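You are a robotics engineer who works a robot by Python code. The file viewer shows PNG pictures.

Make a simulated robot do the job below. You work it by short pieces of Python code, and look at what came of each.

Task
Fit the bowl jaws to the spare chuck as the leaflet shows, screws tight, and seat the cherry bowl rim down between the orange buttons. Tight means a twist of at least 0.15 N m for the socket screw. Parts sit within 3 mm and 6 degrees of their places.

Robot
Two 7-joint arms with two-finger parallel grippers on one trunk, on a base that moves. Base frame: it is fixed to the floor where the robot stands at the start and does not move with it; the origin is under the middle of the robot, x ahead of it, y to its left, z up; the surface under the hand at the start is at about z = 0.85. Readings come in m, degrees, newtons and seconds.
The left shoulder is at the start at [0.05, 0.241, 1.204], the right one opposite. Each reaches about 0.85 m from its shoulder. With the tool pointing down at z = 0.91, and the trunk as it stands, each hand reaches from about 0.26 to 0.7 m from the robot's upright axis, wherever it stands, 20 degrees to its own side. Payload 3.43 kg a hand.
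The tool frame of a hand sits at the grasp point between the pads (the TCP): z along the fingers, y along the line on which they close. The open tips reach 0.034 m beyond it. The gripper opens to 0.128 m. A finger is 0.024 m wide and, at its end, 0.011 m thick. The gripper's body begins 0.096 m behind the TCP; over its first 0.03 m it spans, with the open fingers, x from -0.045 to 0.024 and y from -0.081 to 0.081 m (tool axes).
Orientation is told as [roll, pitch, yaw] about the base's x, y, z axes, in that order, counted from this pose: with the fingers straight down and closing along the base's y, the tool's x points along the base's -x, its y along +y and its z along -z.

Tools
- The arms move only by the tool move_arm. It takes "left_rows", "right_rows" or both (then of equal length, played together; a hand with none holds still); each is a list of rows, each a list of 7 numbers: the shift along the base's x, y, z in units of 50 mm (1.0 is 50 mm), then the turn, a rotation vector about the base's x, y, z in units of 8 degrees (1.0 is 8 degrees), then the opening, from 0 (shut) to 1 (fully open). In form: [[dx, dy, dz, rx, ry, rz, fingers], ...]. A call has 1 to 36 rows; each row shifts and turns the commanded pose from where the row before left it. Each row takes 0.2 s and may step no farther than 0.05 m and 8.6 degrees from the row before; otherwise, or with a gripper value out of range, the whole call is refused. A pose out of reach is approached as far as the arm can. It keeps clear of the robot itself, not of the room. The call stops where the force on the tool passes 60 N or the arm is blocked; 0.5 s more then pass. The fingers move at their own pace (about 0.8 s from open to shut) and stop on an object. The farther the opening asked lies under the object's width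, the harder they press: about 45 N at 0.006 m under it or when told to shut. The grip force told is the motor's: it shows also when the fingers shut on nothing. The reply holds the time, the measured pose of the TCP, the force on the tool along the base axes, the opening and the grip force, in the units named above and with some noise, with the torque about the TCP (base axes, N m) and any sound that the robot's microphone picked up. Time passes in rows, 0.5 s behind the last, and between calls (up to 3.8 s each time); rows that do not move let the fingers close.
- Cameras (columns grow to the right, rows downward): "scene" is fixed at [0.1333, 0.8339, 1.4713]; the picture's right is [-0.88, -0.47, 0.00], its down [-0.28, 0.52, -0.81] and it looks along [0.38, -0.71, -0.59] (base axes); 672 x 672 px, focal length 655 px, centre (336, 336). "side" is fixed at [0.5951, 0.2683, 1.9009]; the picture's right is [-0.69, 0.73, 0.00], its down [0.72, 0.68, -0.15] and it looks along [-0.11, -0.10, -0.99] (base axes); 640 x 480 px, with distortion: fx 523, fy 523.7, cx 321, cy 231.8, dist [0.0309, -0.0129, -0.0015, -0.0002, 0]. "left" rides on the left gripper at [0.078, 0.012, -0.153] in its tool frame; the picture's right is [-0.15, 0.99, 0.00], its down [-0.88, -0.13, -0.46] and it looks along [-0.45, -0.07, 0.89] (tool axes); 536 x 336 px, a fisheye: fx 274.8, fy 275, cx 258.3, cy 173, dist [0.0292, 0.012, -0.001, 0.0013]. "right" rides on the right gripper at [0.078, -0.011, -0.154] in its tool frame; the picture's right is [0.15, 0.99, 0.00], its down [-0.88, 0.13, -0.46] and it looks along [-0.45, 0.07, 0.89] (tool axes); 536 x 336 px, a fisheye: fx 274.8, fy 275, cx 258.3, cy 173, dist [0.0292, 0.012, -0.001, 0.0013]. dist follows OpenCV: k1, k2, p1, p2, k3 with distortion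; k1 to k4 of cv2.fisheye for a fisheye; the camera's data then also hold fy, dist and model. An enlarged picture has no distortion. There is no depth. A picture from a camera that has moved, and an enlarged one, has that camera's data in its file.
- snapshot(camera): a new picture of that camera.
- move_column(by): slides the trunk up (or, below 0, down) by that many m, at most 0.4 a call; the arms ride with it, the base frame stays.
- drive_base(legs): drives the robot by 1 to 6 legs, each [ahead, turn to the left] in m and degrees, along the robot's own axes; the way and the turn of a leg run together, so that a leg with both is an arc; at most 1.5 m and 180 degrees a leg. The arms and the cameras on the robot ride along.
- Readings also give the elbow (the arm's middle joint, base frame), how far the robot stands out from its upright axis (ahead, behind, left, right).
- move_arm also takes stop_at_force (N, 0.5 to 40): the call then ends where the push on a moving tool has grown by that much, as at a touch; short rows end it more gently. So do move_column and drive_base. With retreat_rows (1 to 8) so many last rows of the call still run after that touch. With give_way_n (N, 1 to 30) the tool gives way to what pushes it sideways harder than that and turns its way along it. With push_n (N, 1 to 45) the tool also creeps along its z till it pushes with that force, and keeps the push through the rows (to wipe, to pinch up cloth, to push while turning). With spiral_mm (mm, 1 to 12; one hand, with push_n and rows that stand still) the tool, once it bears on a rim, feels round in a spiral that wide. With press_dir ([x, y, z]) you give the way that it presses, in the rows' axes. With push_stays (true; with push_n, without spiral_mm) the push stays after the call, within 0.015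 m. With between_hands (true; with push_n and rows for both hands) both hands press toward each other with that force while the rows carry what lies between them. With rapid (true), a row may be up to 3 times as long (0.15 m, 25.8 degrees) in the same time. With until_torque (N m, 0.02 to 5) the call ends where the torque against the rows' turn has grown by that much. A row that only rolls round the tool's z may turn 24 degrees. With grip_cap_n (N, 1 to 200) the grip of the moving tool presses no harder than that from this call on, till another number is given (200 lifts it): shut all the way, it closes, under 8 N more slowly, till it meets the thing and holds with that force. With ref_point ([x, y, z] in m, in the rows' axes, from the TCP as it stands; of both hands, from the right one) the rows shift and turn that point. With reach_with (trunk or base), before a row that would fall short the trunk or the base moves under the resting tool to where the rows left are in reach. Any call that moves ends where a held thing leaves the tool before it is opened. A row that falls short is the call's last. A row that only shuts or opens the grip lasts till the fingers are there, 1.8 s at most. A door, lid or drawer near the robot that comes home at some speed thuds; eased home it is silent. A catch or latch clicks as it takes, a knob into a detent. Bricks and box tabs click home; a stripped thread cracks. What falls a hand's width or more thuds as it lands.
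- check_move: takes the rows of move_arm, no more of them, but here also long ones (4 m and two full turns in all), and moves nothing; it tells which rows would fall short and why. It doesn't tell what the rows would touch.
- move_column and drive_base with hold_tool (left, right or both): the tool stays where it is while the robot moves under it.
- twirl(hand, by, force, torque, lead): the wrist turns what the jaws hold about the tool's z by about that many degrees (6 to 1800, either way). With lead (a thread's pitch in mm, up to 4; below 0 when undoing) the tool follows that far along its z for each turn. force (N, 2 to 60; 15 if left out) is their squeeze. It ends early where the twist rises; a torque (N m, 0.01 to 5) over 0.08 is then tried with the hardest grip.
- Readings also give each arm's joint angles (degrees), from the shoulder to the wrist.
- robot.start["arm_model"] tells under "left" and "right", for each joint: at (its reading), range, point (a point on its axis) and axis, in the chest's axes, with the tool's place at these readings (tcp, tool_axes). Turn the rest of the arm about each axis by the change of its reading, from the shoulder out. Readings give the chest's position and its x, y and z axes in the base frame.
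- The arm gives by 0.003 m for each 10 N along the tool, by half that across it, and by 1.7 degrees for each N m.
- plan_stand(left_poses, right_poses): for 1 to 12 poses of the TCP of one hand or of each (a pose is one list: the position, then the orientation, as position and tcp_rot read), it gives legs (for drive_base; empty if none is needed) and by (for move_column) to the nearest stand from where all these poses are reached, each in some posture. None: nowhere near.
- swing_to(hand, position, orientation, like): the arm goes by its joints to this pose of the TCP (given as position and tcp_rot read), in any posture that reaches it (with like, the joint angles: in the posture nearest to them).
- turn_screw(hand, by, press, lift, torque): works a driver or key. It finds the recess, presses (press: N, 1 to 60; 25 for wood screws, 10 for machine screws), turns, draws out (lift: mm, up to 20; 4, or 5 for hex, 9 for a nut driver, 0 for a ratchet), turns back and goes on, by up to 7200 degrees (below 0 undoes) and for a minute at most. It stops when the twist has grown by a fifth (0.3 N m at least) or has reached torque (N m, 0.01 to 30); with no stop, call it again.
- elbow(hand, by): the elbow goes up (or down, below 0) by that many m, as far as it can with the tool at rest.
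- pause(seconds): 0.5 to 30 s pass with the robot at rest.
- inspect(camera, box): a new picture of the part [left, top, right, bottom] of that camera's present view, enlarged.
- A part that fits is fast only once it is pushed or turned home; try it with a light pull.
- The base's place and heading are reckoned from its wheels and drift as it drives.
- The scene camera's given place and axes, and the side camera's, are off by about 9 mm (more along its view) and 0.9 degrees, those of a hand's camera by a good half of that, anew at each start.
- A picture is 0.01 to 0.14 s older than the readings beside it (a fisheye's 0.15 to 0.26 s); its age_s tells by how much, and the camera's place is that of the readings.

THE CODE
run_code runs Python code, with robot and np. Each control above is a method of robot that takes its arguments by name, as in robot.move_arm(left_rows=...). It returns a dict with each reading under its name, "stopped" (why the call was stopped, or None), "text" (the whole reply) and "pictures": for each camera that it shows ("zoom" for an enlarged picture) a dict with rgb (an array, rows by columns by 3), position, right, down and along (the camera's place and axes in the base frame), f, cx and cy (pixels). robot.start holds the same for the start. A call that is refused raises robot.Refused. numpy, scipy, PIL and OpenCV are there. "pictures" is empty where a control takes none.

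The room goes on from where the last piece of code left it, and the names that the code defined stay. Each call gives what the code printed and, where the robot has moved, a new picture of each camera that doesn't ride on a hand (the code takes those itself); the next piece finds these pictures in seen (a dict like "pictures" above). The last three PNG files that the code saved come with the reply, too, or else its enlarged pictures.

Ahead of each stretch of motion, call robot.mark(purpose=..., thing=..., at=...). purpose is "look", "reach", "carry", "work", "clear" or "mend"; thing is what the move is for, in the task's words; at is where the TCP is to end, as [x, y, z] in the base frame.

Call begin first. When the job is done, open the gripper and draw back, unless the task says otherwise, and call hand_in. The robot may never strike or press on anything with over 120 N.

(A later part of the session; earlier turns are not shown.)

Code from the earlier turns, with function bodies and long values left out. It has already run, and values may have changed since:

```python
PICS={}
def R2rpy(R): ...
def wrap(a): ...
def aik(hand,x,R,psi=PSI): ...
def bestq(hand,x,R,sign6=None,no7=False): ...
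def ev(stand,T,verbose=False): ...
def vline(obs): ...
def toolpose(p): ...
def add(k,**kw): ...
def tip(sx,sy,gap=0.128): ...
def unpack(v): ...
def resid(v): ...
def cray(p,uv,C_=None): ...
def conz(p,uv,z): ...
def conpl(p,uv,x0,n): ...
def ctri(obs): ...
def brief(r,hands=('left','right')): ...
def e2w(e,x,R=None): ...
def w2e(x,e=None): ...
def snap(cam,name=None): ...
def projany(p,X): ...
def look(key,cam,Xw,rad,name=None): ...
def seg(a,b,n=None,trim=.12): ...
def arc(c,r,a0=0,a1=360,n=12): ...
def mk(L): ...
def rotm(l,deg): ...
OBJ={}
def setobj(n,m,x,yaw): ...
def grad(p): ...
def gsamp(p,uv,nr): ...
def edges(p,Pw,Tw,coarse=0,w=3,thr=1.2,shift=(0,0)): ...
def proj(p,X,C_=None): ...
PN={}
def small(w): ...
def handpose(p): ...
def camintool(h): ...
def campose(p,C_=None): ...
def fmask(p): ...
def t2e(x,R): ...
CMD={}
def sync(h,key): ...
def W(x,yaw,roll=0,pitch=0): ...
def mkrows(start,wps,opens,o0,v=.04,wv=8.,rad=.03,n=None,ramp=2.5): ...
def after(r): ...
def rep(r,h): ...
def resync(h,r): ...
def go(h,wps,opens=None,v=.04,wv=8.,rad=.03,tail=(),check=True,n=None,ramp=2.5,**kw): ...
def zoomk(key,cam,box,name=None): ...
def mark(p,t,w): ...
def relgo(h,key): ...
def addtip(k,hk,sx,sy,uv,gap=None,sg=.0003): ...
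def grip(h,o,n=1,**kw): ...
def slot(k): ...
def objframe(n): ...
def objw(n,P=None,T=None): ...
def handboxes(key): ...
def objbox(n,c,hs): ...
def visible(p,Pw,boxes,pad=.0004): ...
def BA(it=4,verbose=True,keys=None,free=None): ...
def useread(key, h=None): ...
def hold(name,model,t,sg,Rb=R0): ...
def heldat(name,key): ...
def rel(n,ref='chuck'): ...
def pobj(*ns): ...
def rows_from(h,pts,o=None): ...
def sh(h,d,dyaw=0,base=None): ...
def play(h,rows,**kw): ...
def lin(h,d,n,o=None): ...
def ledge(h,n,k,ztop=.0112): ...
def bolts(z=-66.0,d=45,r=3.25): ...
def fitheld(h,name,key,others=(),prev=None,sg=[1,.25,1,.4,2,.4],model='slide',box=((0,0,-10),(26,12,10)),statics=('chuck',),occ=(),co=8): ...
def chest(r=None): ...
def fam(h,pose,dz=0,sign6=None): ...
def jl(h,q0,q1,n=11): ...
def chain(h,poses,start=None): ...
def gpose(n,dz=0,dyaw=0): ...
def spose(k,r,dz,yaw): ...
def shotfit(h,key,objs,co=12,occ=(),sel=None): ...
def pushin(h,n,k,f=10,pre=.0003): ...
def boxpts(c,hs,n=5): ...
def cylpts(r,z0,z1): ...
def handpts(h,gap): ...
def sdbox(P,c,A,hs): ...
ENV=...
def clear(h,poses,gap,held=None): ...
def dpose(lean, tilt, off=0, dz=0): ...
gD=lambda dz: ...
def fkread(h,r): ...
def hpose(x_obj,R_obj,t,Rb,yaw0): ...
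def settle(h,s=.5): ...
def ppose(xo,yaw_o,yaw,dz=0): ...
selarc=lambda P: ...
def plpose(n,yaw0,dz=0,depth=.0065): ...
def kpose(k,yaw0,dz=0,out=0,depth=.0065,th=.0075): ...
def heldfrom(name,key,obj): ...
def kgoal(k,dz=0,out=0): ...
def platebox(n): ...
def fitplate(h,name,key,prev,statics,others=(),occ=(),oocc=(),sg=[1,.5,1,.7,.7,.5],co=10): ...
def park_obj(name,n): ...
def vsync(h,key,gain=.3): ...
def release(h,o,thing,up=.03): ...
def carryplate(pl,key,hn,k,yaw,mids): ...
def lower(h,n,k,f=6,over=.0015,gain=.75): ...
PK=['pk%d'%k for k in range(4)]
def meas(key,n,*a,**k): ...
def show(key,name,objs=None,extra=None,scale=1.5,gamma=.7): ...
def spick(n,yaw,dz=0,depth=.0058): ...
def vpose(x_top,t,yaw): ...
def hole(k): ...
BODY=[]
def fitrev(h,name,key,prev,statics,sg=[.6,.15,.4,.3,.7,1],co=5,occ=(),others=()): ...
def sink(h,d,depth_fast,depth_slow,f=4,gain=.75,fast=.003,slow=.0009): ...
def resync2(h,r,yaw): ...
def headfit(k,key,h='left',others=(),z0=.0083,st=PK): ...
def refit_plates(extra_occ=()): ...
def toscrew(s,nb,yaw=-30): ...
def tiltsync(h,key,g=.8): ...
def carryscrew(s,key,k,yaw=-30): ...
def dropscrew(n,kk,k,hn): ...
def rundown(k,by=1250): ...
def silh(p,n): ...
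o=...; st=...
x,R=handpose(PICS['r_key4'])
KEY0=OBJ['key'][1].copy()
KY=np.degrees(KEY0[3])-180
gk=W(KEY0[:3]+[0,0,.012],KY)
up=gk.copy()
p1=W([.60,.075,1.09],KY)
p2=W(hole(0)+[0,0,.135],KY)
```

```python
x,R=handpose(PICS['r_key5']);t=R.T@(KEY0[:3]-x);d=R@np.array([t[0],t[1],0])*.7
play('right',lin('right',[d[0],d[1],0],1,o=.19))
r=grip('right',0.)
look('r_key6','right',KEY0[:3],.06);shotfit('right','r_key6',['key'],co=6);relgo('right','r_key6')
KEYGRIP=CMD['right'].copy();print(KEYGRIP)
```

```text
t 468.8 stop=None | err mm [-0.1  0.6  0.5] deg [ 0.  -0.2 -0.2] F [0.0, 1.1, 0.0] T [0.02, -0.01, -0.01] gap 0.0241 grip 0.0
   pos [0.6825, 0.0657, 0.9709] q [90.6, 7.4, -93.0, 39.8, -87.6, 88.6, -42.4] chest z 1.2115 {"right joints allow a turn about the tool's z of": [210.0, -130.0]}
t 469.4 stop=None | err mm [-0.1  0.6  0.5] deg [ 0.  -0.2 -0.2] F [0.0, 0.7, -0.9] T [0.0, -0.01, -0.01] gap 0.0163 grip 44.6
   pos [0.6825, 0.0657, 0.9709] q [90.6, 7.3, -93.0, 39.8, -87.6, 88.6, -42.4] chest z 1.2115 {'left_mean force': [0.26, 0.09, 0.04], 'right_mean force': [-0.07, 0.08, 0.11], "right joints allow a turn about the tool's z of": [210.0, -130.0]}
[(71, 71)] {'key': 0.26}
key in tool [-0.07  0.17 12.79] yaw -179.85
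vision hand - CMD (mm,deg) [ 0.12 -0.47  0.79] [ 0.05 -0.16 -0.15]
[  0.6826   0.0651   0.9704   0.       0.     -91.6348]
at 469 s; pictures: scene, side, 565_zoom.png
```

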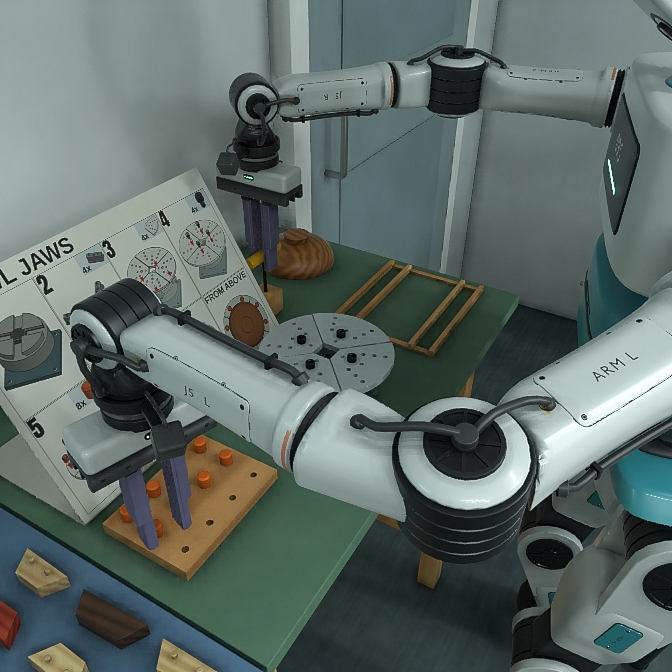

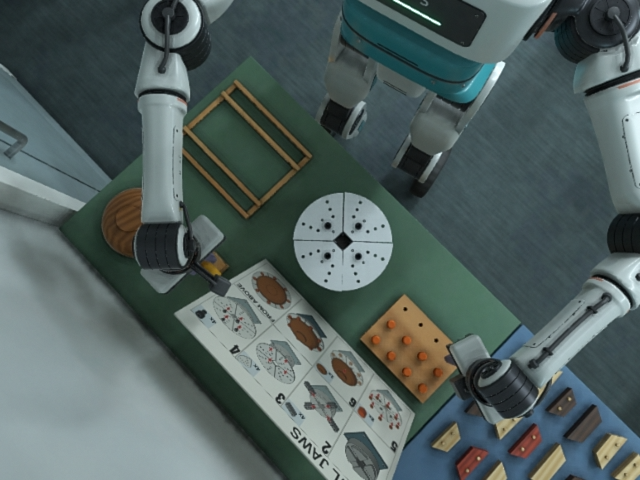

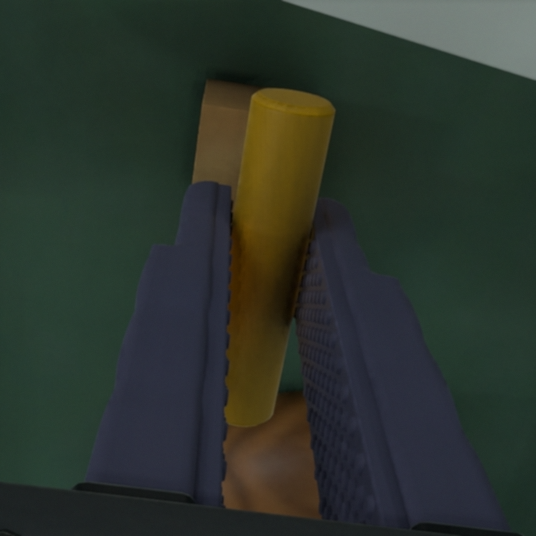

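```python
up=sh('right',[0,0,.062]);p1=W([.60,.075,1.095],KY);p2=W(hole(0)+[0,0,.008+.0128+.110+.006],KY)
HK=np.array([[0,0,z] for z in np.linspace(.02,.123,12)]+[[x_,0,.013] for x_ in(-.04,.04)])
print(clear('right',[up,p1,p2],.018,held=HK))
mark('carry','hex key',p2)
r=go('right',[up,p1,p2],0.,v=.03,rad=[.015,.04]);r=settle('right')
look('r_k0','right',slot(0)[0]*0+hole(0)*.7+hole(2)*.3,.09)
look('s_k0','scene',hole(0)+[0,0,.025],.035,'b.png')
```

```text
{'leaf': (23.1, 'held'), 'wall': (108.4, 'body'), 'key': (-7.5, 'held'), 'bowl': (91.4, 'fing')}
t 472.5 stop=None | err mm [0.9 0.1 2. ] deg [ 0.  -0.2 -0.2] F [0.5, 0.1, -0.2] T [0.0, 0.01, 0.0] gap 0.0163 grip 45.2
   pos [0.5179, 0.2194, 1.0791] q [101.5, -6.5, -87.6, 56.5, -81.2, 97.4, -11.1] chest z 1.2115 {"right joints allow a turn about the tool's z of": [180.0, -160.0]}
t 473.0 stop=None | err mm [ 1.4 -0.2  0.2] deg [ 0.  -0.2 -0.2] F [0.4, -0.1, -0.9] T [0.0, 0.01, 0.0] gap 0.0163 grip 45.1
   pos [0.5184, 0.2191, 1.0773] q [101.4, -6.4, -87.6, 56.4, -81.3, 97.3, -11.2] chest z 1.2115 {'left_mean force': [-0.03, 0.09, 0.25], 'right_mean force': [-0.08, -0.16, -0.44]}
at 473 s; pictures: scene, side, b.png
```

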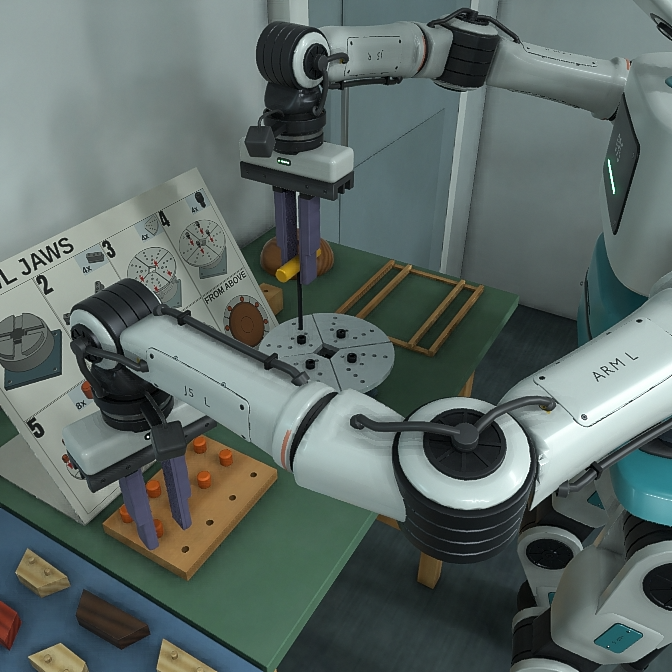

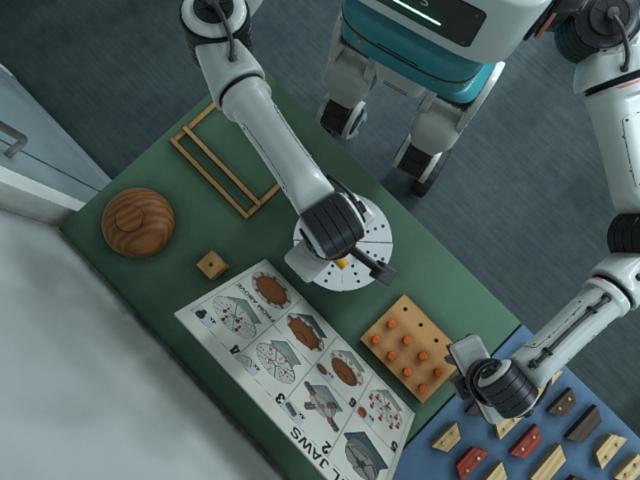

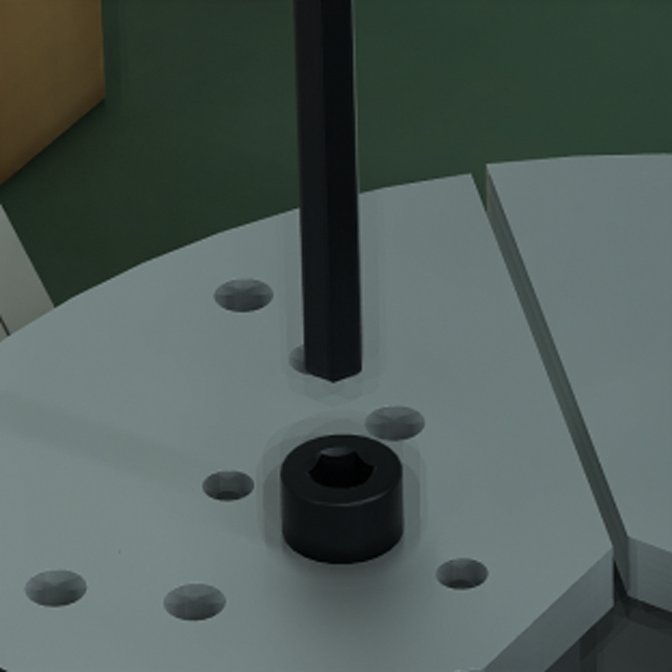

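```python
def keyocc(key):
    x,R=handpose(PICS[key]);return [(x,R,np.array([0,0,.0128]),np.array([.042,.0105,.0105])),(x,R,np.array([0,0,.07]),np.array([.004,.004,.05]))]
def keyfit(key,co=8):
    useread(key)
    for it in range(3):
        o=[meas(key,n,co if it==0 else 0,3 if it<2 else 2.5,occ=BODY+keyocc(key)) for n in PK];st=BA(3,False,keys=[key],free=[PN[PICS[key]['shot']]])
    print([a if a==0 else a[:2] for a in o],{k[1]:float(round(v,2)) for k,v in st.items()})
    return handpose(PICS[key])
x,R=keyfit('r_k0');print(x,R2rpy(R));relgo('right','r_k0')
L=np.array([x+R@[0,0,z] for z in np.arange(.08,.1301,.005)])
show('r_k0','a.png')
show('s_k0','b.png',objs=[],extra=np.vstack([L,hole(0)+[0,0,.008]]))
print(proj(PICS['s_k0'],L)[0], proj(PICS['s_k0'],(hole(0)+[0,0,.008])[None])[0])
look('sd_blk','side',KEY0[:3]+[0,0,-.07],.04,'c.png')
look('sd_bowl','side',[.7278,-.1136,.88],.085)
look('sc_blk','scene',KEY0[:3]+[0,0,-.08],.04)
```

```text
[(56, 56), (104, 106), (103, 103), (69, 69)] {'pk0': 0.25, 'pk1': 0.24, 'pk2': 0.23, 'pk3': 0.25}
[0.5204 0.2149 1.0773] [  0.0115  -0.1562 -92.176 ]
vision hand - CMD (mm,deg) [ 1.25 -0.46  0.22] [ 0.01 -0.16 -0.16]
[[323.4396  76.4057]
 [324.6559 116.7469]
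 [325.8641 156.8188]
 [327.0642 196.6241]
 [328.2564 236.1653]
 [329.4408 275.4451]
 [330.6173 314.4661]
 [331.7861 353.2309]
 [332.9472 391.7419]
 [334.1008 430.0016]
 [335.2468 468.0125]] [[341.2782 467.8833]]
at 473 s; pictures: a.png, b.png, c.png
```

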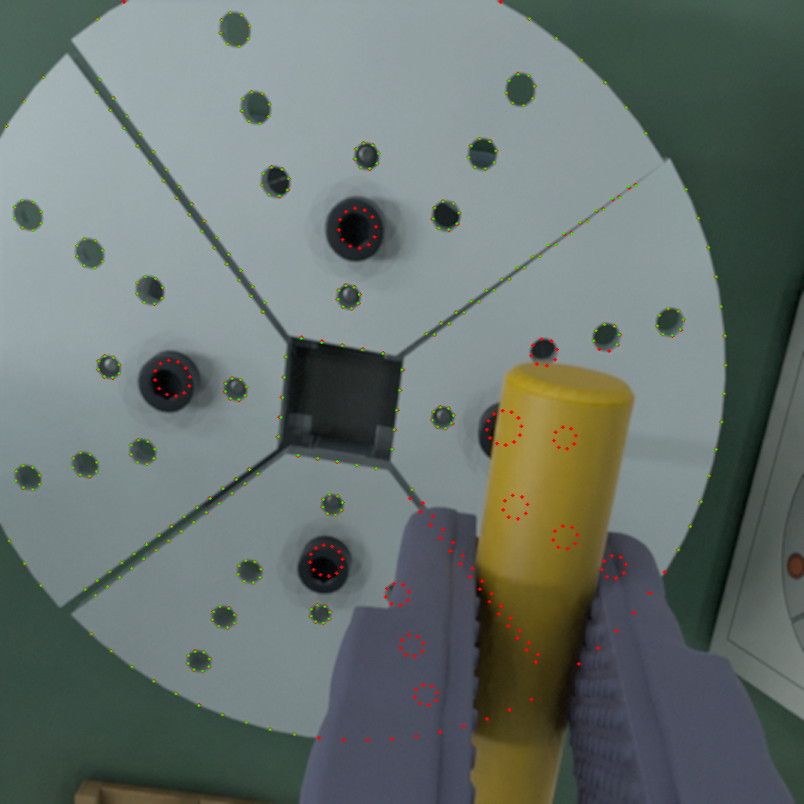

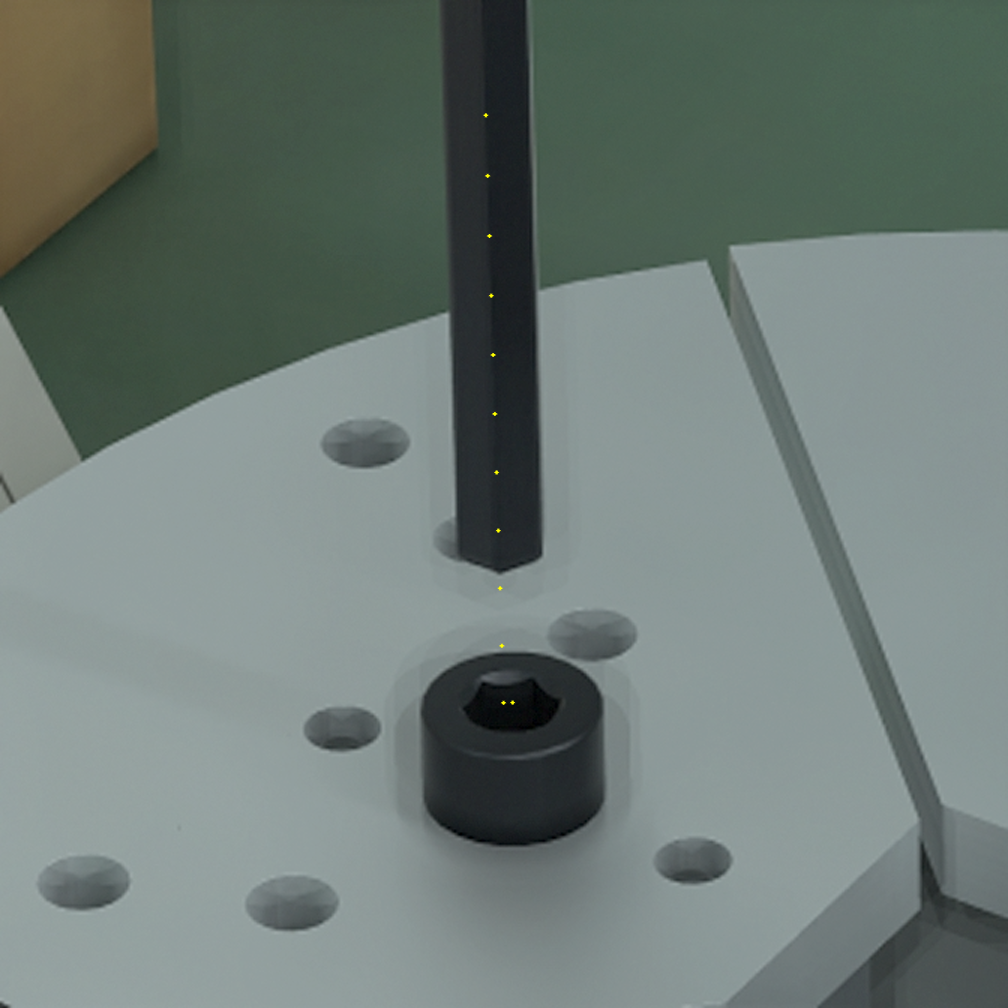

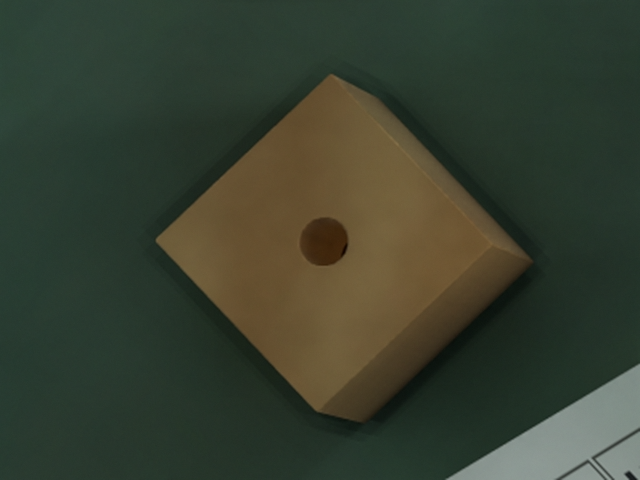

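```python
TIP=np.array([0,0,.1162])
x,R=handpose(PICS['r_k0']);tip=x+R@TIP;d=hole(0)+[0,0,.008+.0055]-tip;print(d*1e3)
vsync('right','r_k0')
mark('work','socket screw',sh('right',d+[0,0,-.009]))
r=play('right',lin('right',[d[0]*.75,d[1]*.75,d[2]],3)+lin('right',[0,0,0],1))
look('s_k0b','scene',hole(0)+[0,0,.015],.025,'b.png')
```

```text
[-1.2612  0.7823 -7.32  ]
vision hand - CMD (mm,deg) [ 1.25 -0.46  0.22] [ 0.01 -0.16 -0.16]
t 474.1 stop=None | err mm [ 0.5 -0.7  0.8] deg [ 0.  -0.2 -0.2] F [0.1, 0.8, -0.7] T [0.01, -0.01, -0.02] gap 0.0163 grip 44.9
   pos [0.517, 0.219, 1.0707] q [100.8, -6.3, -87.9, 57.1, -81.6, 96.7, -10.7] chest z 1.2115 {"right joints allow a turn about the tool's z of": [180.0, -160.0]}
at 474 s; pictures: scene, side, b.png
```

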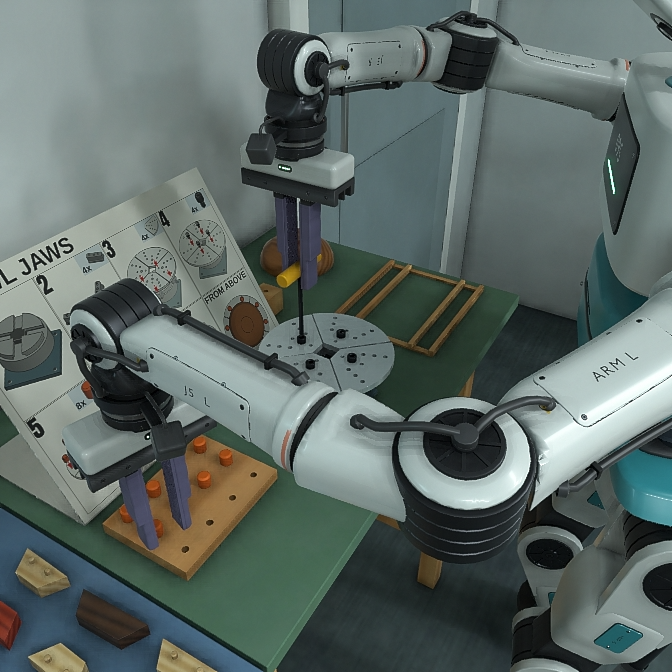

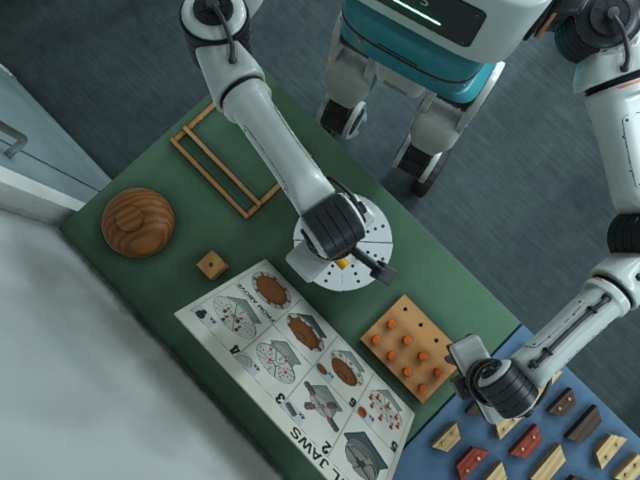

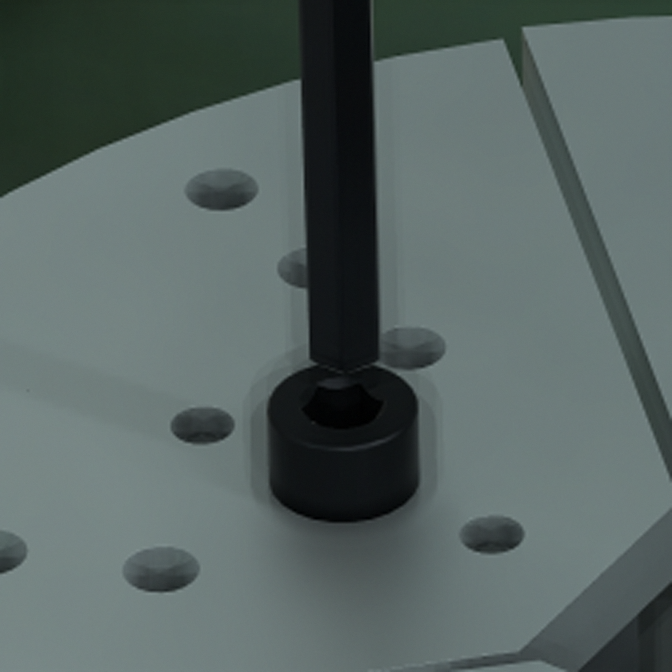

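```python
r=robot.turn_screw(hand='right',by=900,press=10,lift=5,torque=0.3);after(r)
print(r['text'])
look('s_k0c','scene',hole(0)+[0,0,.015],.025,'b.png')
```

```text
t: 492.1
left_position: [0.4977, 0.5337, 0.9333]
left_tcp_rot: [0.0, -0.4, -19.6]
left_ft_force: [1.4, 0.5, 0.3]
left_torque: [-0.01, 0.0, 0.02]
left_finger_gap: 0.0278
left_grasp_force: 0.0
left_joint angles: [73.8, 49.0, -70.5, 70.5, 77.8, -92.7, -13.6]
left_elbow: [0.1977, 0.5462, 1.1588]
right_position: [0.5177, 0.2188, 1.0609]
right_tcp_rot: [0.3, -0.3, -144.2]
right_ft_force: [0.0, -0.6, -0.7]
right_torque: [-0.04, 0.03, 0.0]
right_finger_gap: 0.0163
right_grasp_force: 44.9
right_joint angles: [100.8, -6.3, -90.1, 57.3, -80.3, 95.0, 41.5]
right_elbow: [0.4349, -0.0669, 1.2687]
trunk travel left (down, up): [-0.383, 0.018]
robot x, y, heading: [0.0488, 0.0363, 13.2]
stands out: [0.606, 0.28, 0.529, 0.297]
chest position: [0.049, 0.0357, 1.2114]
chest axes: [[0.973, 0.2306, 0.0001], [-0.2306, 0.973, 0.0], [-0.0001, -0.0001, 1.0]]
turned: 19.0
stopped: the twist has grown
at 492 s; pictures: scene, side, b.png
```

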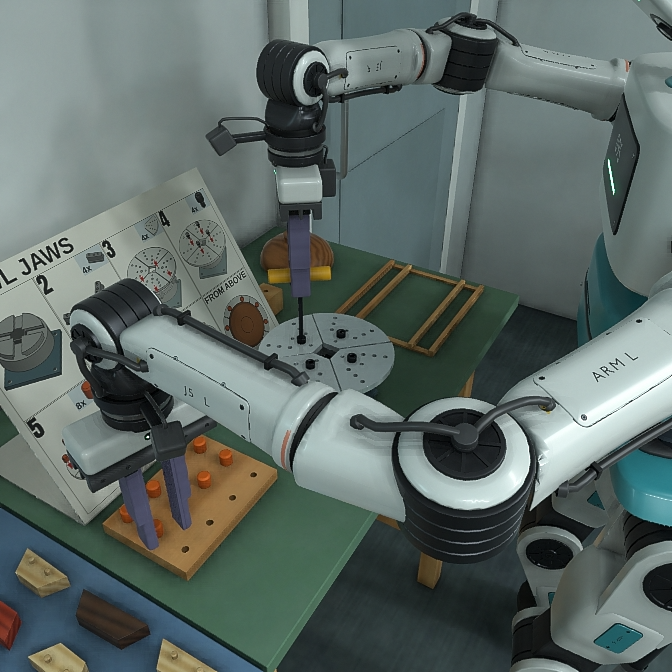

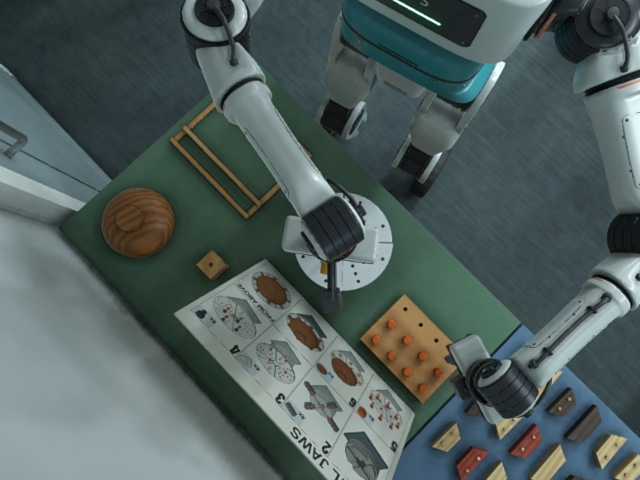

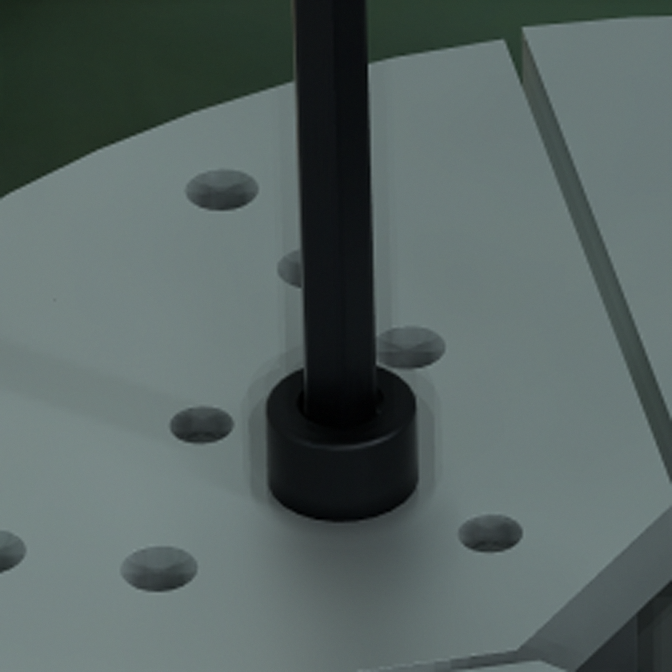

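```python
def resync3(h,r,yaw):
    CMD[h][:3]=r[h+'_position'];CMD[h][3:5]=r[h+'_tcp_rot'][:2];CMD[h][5]=yaw+wrap(r[h+'_tcp_rot'][2]-yaw)
def keyto(k,r,yaw=-90,hz=.008):
    resync3('right',r,-130)
    tg=W(hole(k)+[0,0,hz+.0065+TIP[2]],yaw)
    up=sh('right',[0,0,.019]);w=tg.copy();w[2]+=.007
    mark('carry','hex key',tg)
    r=go('right',[up,w,tg],0.,v=.022,wv=8.4,rad=[.006,.005]);r=settle('right')
    key='r_k%d'%k;look(key,'right',slot(0)[0]*0+hole(k)*.7+hole((k+2)%4)*.3,.09)
    x,R=keyfit(key);relgo('right',key);print('tip over hole',(x+R@TIP-hole(k))*1e3)
    look('s_k%d'%k,'scene',hole(k)+[0,0,.015],.025)
    show('s_k%d'%k,'b.png',objs=[],extra=np.vstack([x+R@TIP,hole(k)+[0,0,hz]]));show(key,'a.png')
    return key
key=keyto(1,r,-80,hz=.009)
```

```text
t 494.8 stop=None | err mm [-1.5  2.8 -0.4] deg [-0.1  0.2 -0.1] F [0.3, -0.3, -0.6] T [-0.06, -0.01, 0.01] gap 0.0163 grip 44.3
   pos [0.4771, 0.263, 1.0716] q [101.0, -13.7, -86.8, 53.7, -81.6, 96.6, -18.9] chest z 1.2116 {"right joints allow a turn about the tool's z of": [190.0, -150.0]}
t 495.3 stop=None | err mm [-1.   2.6 -0.3] deg [-0.1  0.2 -0.1] F [-0.2, 0.6, -0.5] T [-0.01, -0.01, -0.03] gap 0.0163 grip 45.6
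   pos [0.4776, 0.2628, 1.0717] q [101.0, -13.7, -86.8, 53.6, -81.6, 96.6, -18.9] chest z 1.2115 {'left_mean force': [-0.18, -0.33, -0.01], 'right_mean force': [0.08, 0.18, -0.35]}
[(35, 35), (74, 74), (100, 102), (33, 33)] {'pk0': 0.27, 'pk1': 0.25, 'pk2': 0.22, 'pk3': 0.05}
vision hand - CMD (mm,deg) [-0.89  1.3  -1.04] [-0.09  0.19 -0.03]
tip over hole [-1.1373  1.6546 14.4616]
at 495 s; pictures: scene, side, b.png, a.png
```

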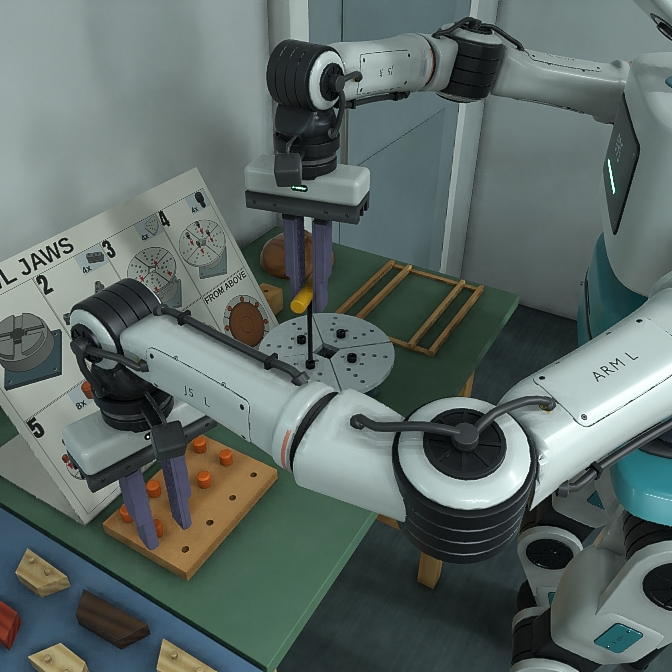

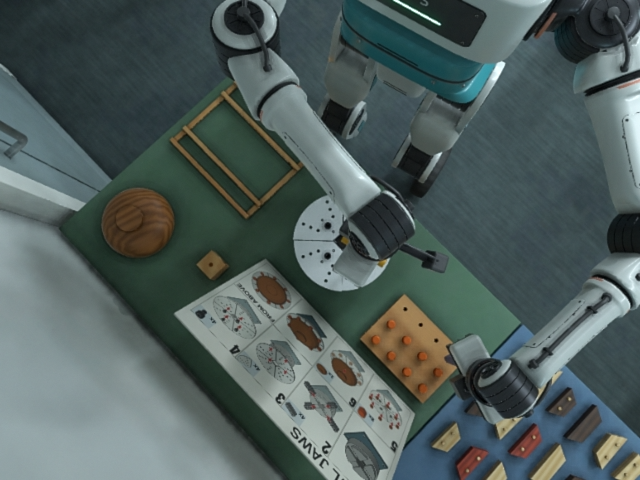

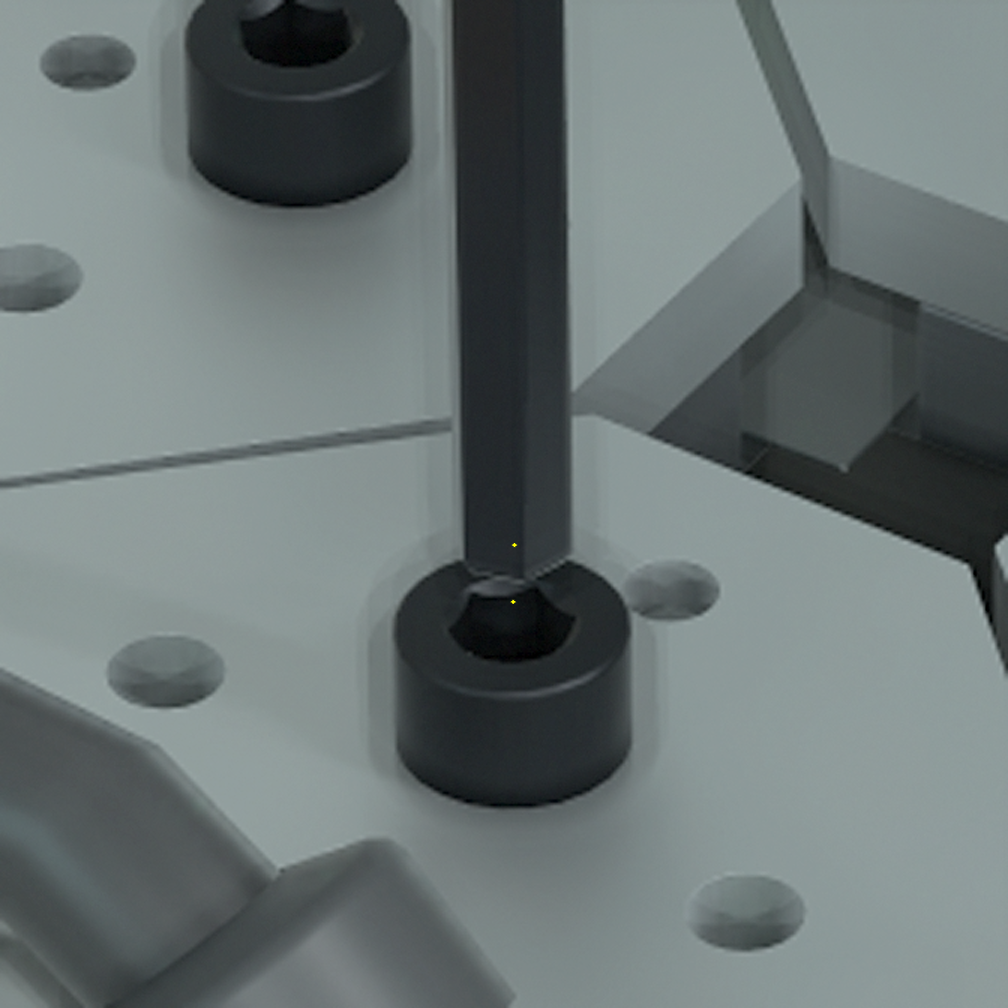

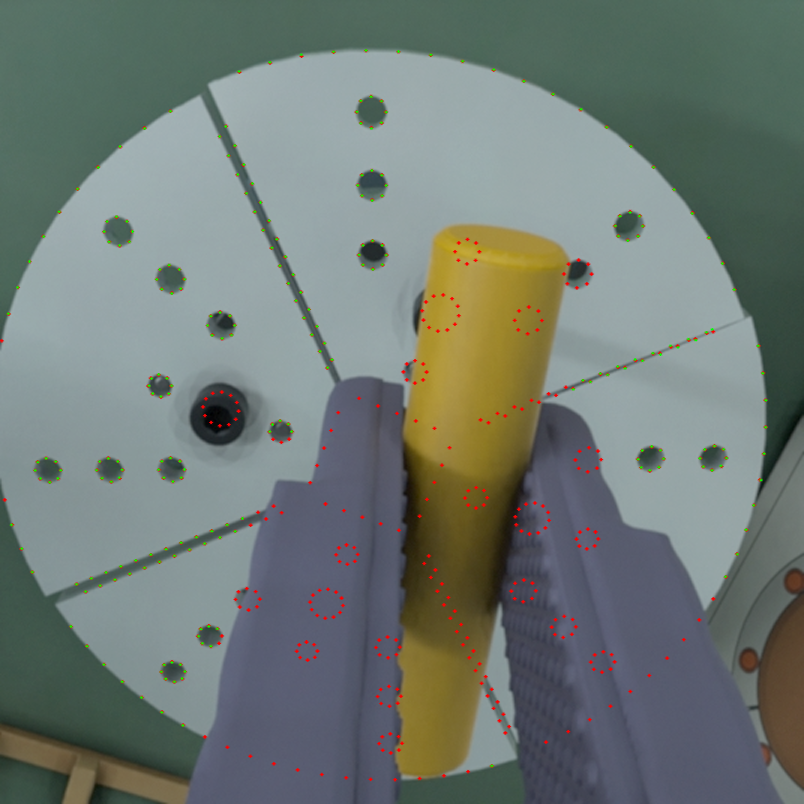

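```python
def tighten(k,key,hz=.008):
    x,R=handpose(PICS[key]);d=hole(k)+[0,0,hz+.0052]-(x+R@TIP)
    mark('work','socket screw',sh('right',d+[0,0,-.009]))
    if np.hypot(d[0],d[1])>.0009 or abs(d[2])>.002:
        vsync('right',key);play('right',lin('right',[d[0]*.75,d[1]*.75,d[2]*.75],1)+lin('right',[0,0,0],1))
    r=robot.turn_screw(hand='right',by=900,press=10,lift=5,torque=0.3);after(r)
    print([l for l in r['text'].split('\n') if l.startswith('right') or l.split(':')[0] in('t','turned','stopped') or not(':' in l)], r['text'].split('\n')[-3:])
    look('s_k%dc'%k,'scene',hole(k)+[0,0,.015],.025,'b.png');return r
r=tighten(1,key)
```

```text
vision hand - CMD (mm,deg) [-0.89  1.3  -1.04] [-0.09  0.19 -0.03]
t 495.8 stop=None | err mm [-0.7 -0.1  0.1] deg [-0.1  0.2 -0.1] F [0.6, -0.8, -0.4] T [0.01, -0.05, -0.02] gap 0.0163 grip 44.7
   pos [0.4785, 0.2593, 1.0709] q [100.9, -13.4, -86.9, 54.0, -81.7, 96.5, -18.8] chest z 1.2115 {"right joints allow a turn about the tool's z of": [190.0, -150.0]}
['t: 515.6', 'right_position: [0.4796, 0.261, 1.0596]', 'right_tcp_rot: [0.1, -0.3, -144.0]', 'right_ft_force: [-0.4, 0.4, -0.9]', 'right_torque: [0.01, -0.03, -0.02]', 'right_finger_gap: 0.0163', 'right_grasp_force: 45.0', 'right_joint angles: [101.2, -13.7, -89.7, 53.8, -79.7, 94.8, 45.2]', 'right_elbow: [0.415, -0.0288, 1.2713]', 'turned: 19.0', 'stopped: the twist has grown'] ['chest axes: [[0.973, 0.2306, 0.0], [-0.2306, 0.973, 0.0], [0.0, 0.0, 1.0]]', 'turned: 19.0', 'stopped: the twist has grown']
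at 516 s; pictures: scene, side, b.png
```

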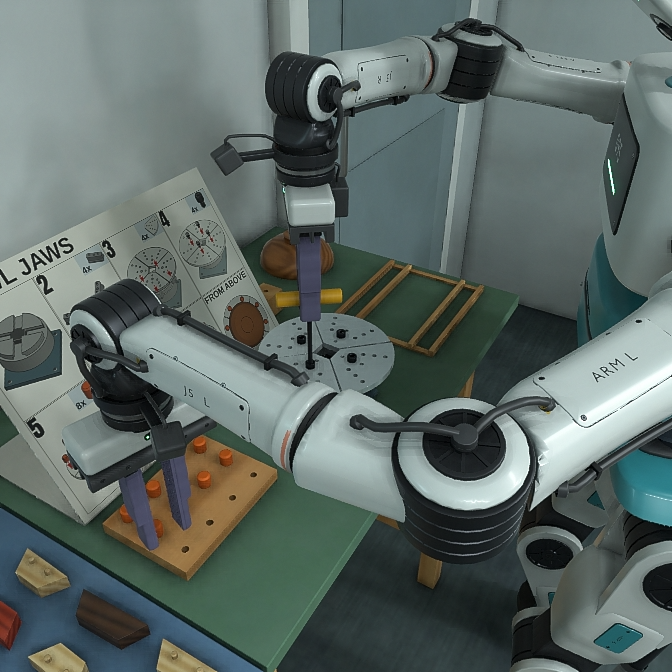

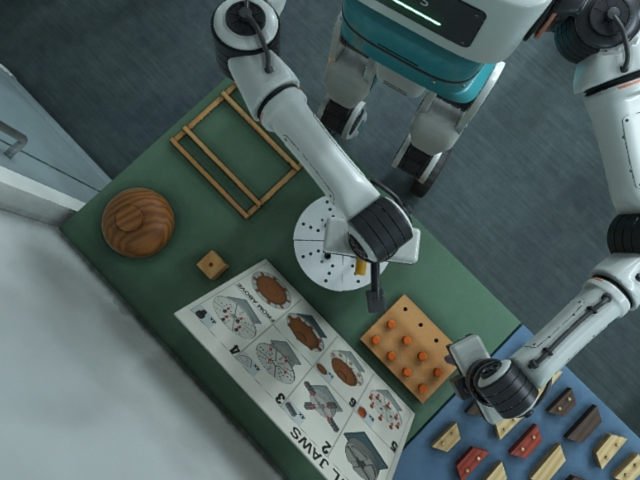

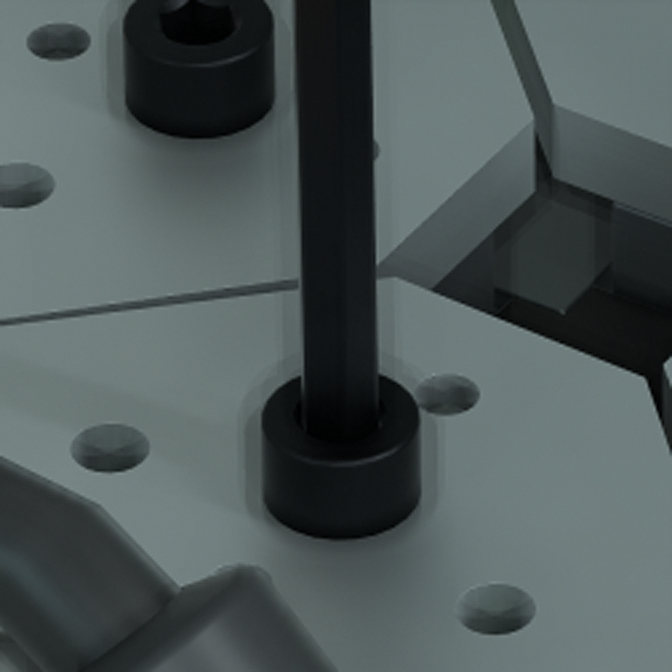

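```python
key=keyto(2,r,-110)
```

```text
t 517.7 stop=None | err mm [-1.1 -0.2  1.1] deg [ 0.  -0.4  0.2] F [0.7, 0.2, -0.9] T [-0.03, -0.02, 0.01] gap 0.0163 grip 45.1
   pos [0.436, 0.2216, 1.0721] q [101.6, -4.4, -86.4, 74.8, -79.3, 95.9, 22.9] chest z 1.2115 {"right joints allow a turn about the tool's z of": [150.0, -190.0]}
t 518.2 stop=None | err mm [-0.8 -0.3  1.4] deg [ 0.1 -0.4  0.1] F [0.2, 1.2, -0.4] T [0.02, -0.03, 0.0] gap 0.0163 grip 45.1
   pos [0.4363, 0.2215, 1.0724] q [101.7, -4.4, -86.4, 74.8, -79.3, 95.9, 23.0] chest z 1.2116 {'left_mean force': [0.02, -0.19, 0.26], 'right_mean force': [-0.09, -0.03, -0.21]}
[(103, 104), (105, 105), (61, 61), (58, 58)] {'pk0': 0.23, 'pk1': 0.25, 'pk2': 0.24, 'pk3': 0.26}
vision hand - CMD (mm,deg) [-0.81  0.18  0.13] [-0.03 -0.24  0.1 ]
tip over hole [-1.0294 -0.2525 14.6352]
at 518 s; pictures: scene, side, b.png, a.png
```

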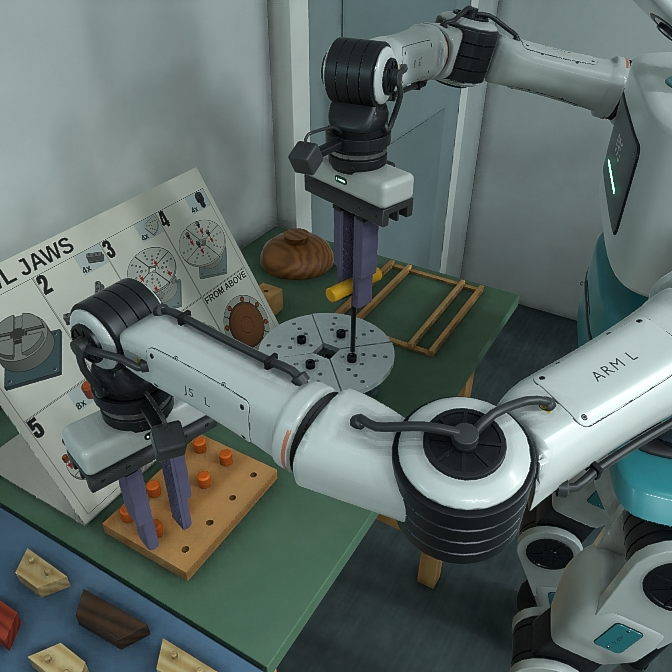

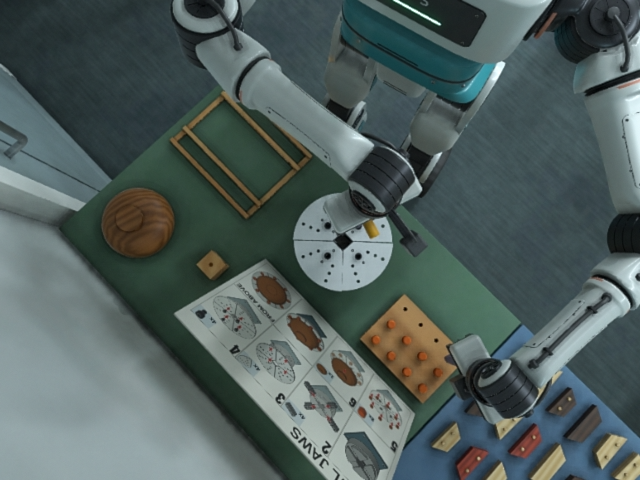

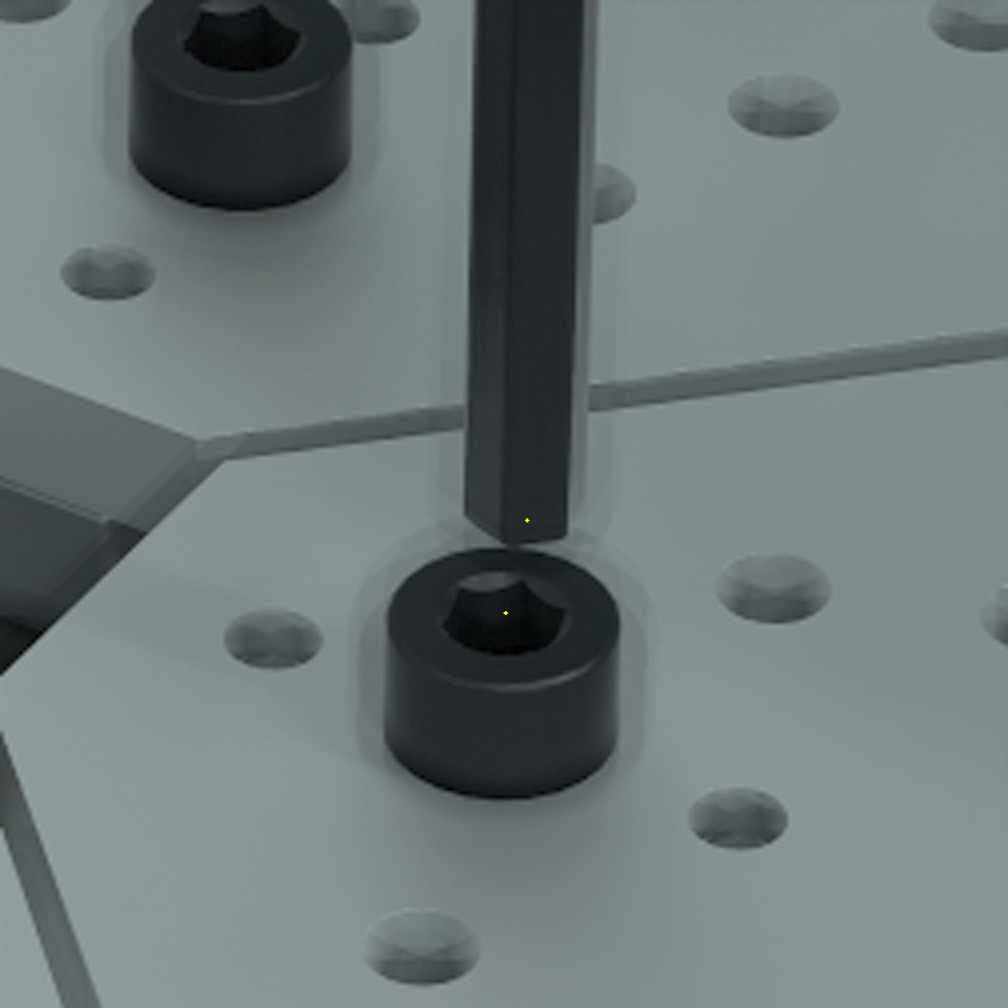

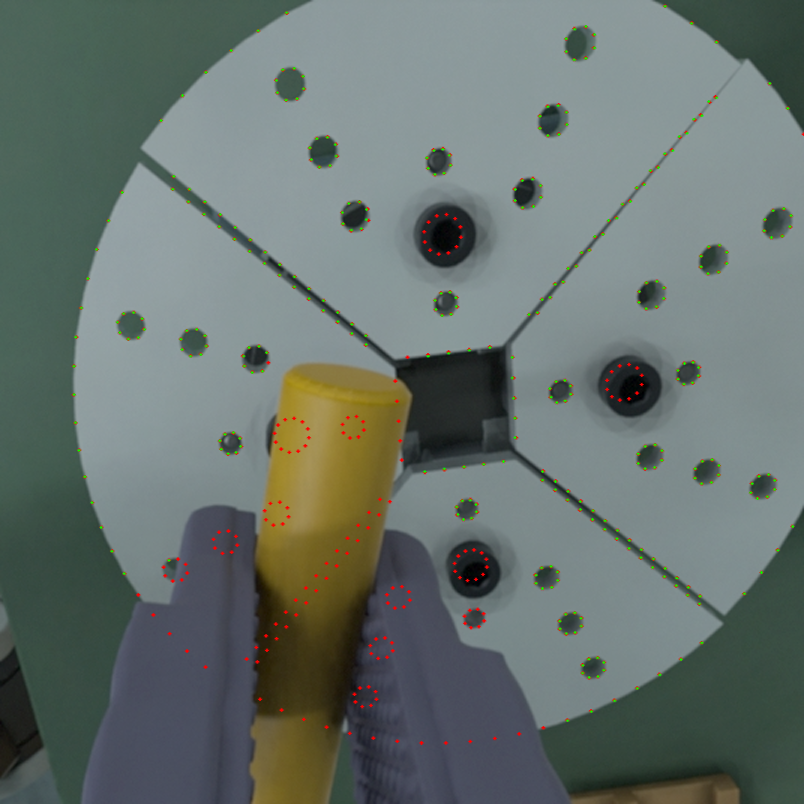

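```python
def tighten(k,key,hz=.008,tol=.0013):
    x,R=handpose(PICS[key]);d=hole(k)+[0,0,hz+.0055]-(x+R@TIP)
    mark('work','socket screw',sh('right',d+[0,0,-.009]))
    if np.hypot(d[0],d[1])>tol or abs(d[2])>.0025:
        vsync('right',key);play('right',lin('right',[d[0]*.7,d[1]*.7,d[2]*.7],1)+lin('right',[0,0,0],1))
    r=robot.turn_screw(hand='right',by=900,press=10,lift=5,torque=0.3);after(r)
    print([l for l in r['text'].split('\n') if l.startswith('right')], r['text'].split('\n')[-3:])
    look('s_k%dc'%k,'scene',hole(k)+[0,0,.015],.025,'b.png');return r
r=tighten(2,key)
```

```text
['right_position: [0.4368, 0.2224, 1.0596]', 'right_tcp_rot: [0.6, -0.2, -84.8]', 'right_ft_force: [0.6, 0.2, 0.2]', 'right_torque: [0.04, -0.01, -0.02]', 'right_finger_gap: 0.0163', 'right_grasp_force: 44.7', 'right_joint angles: [99.7, -4.3, -86.0, 76.1, -81.9, 95.7, -0.9]', 'right_elbow: [0.4368, -0.0765, 1.2669]'] ['chest axes: [[0.973, 0.2307, 0.0], [-0.2307, 0.973, 0.0], [0.0, 0.0, 1.0]]', 'turned: 34.0', 'stopped: the twist has grown']
at 543 s; pictures: scene, side, b.png
```

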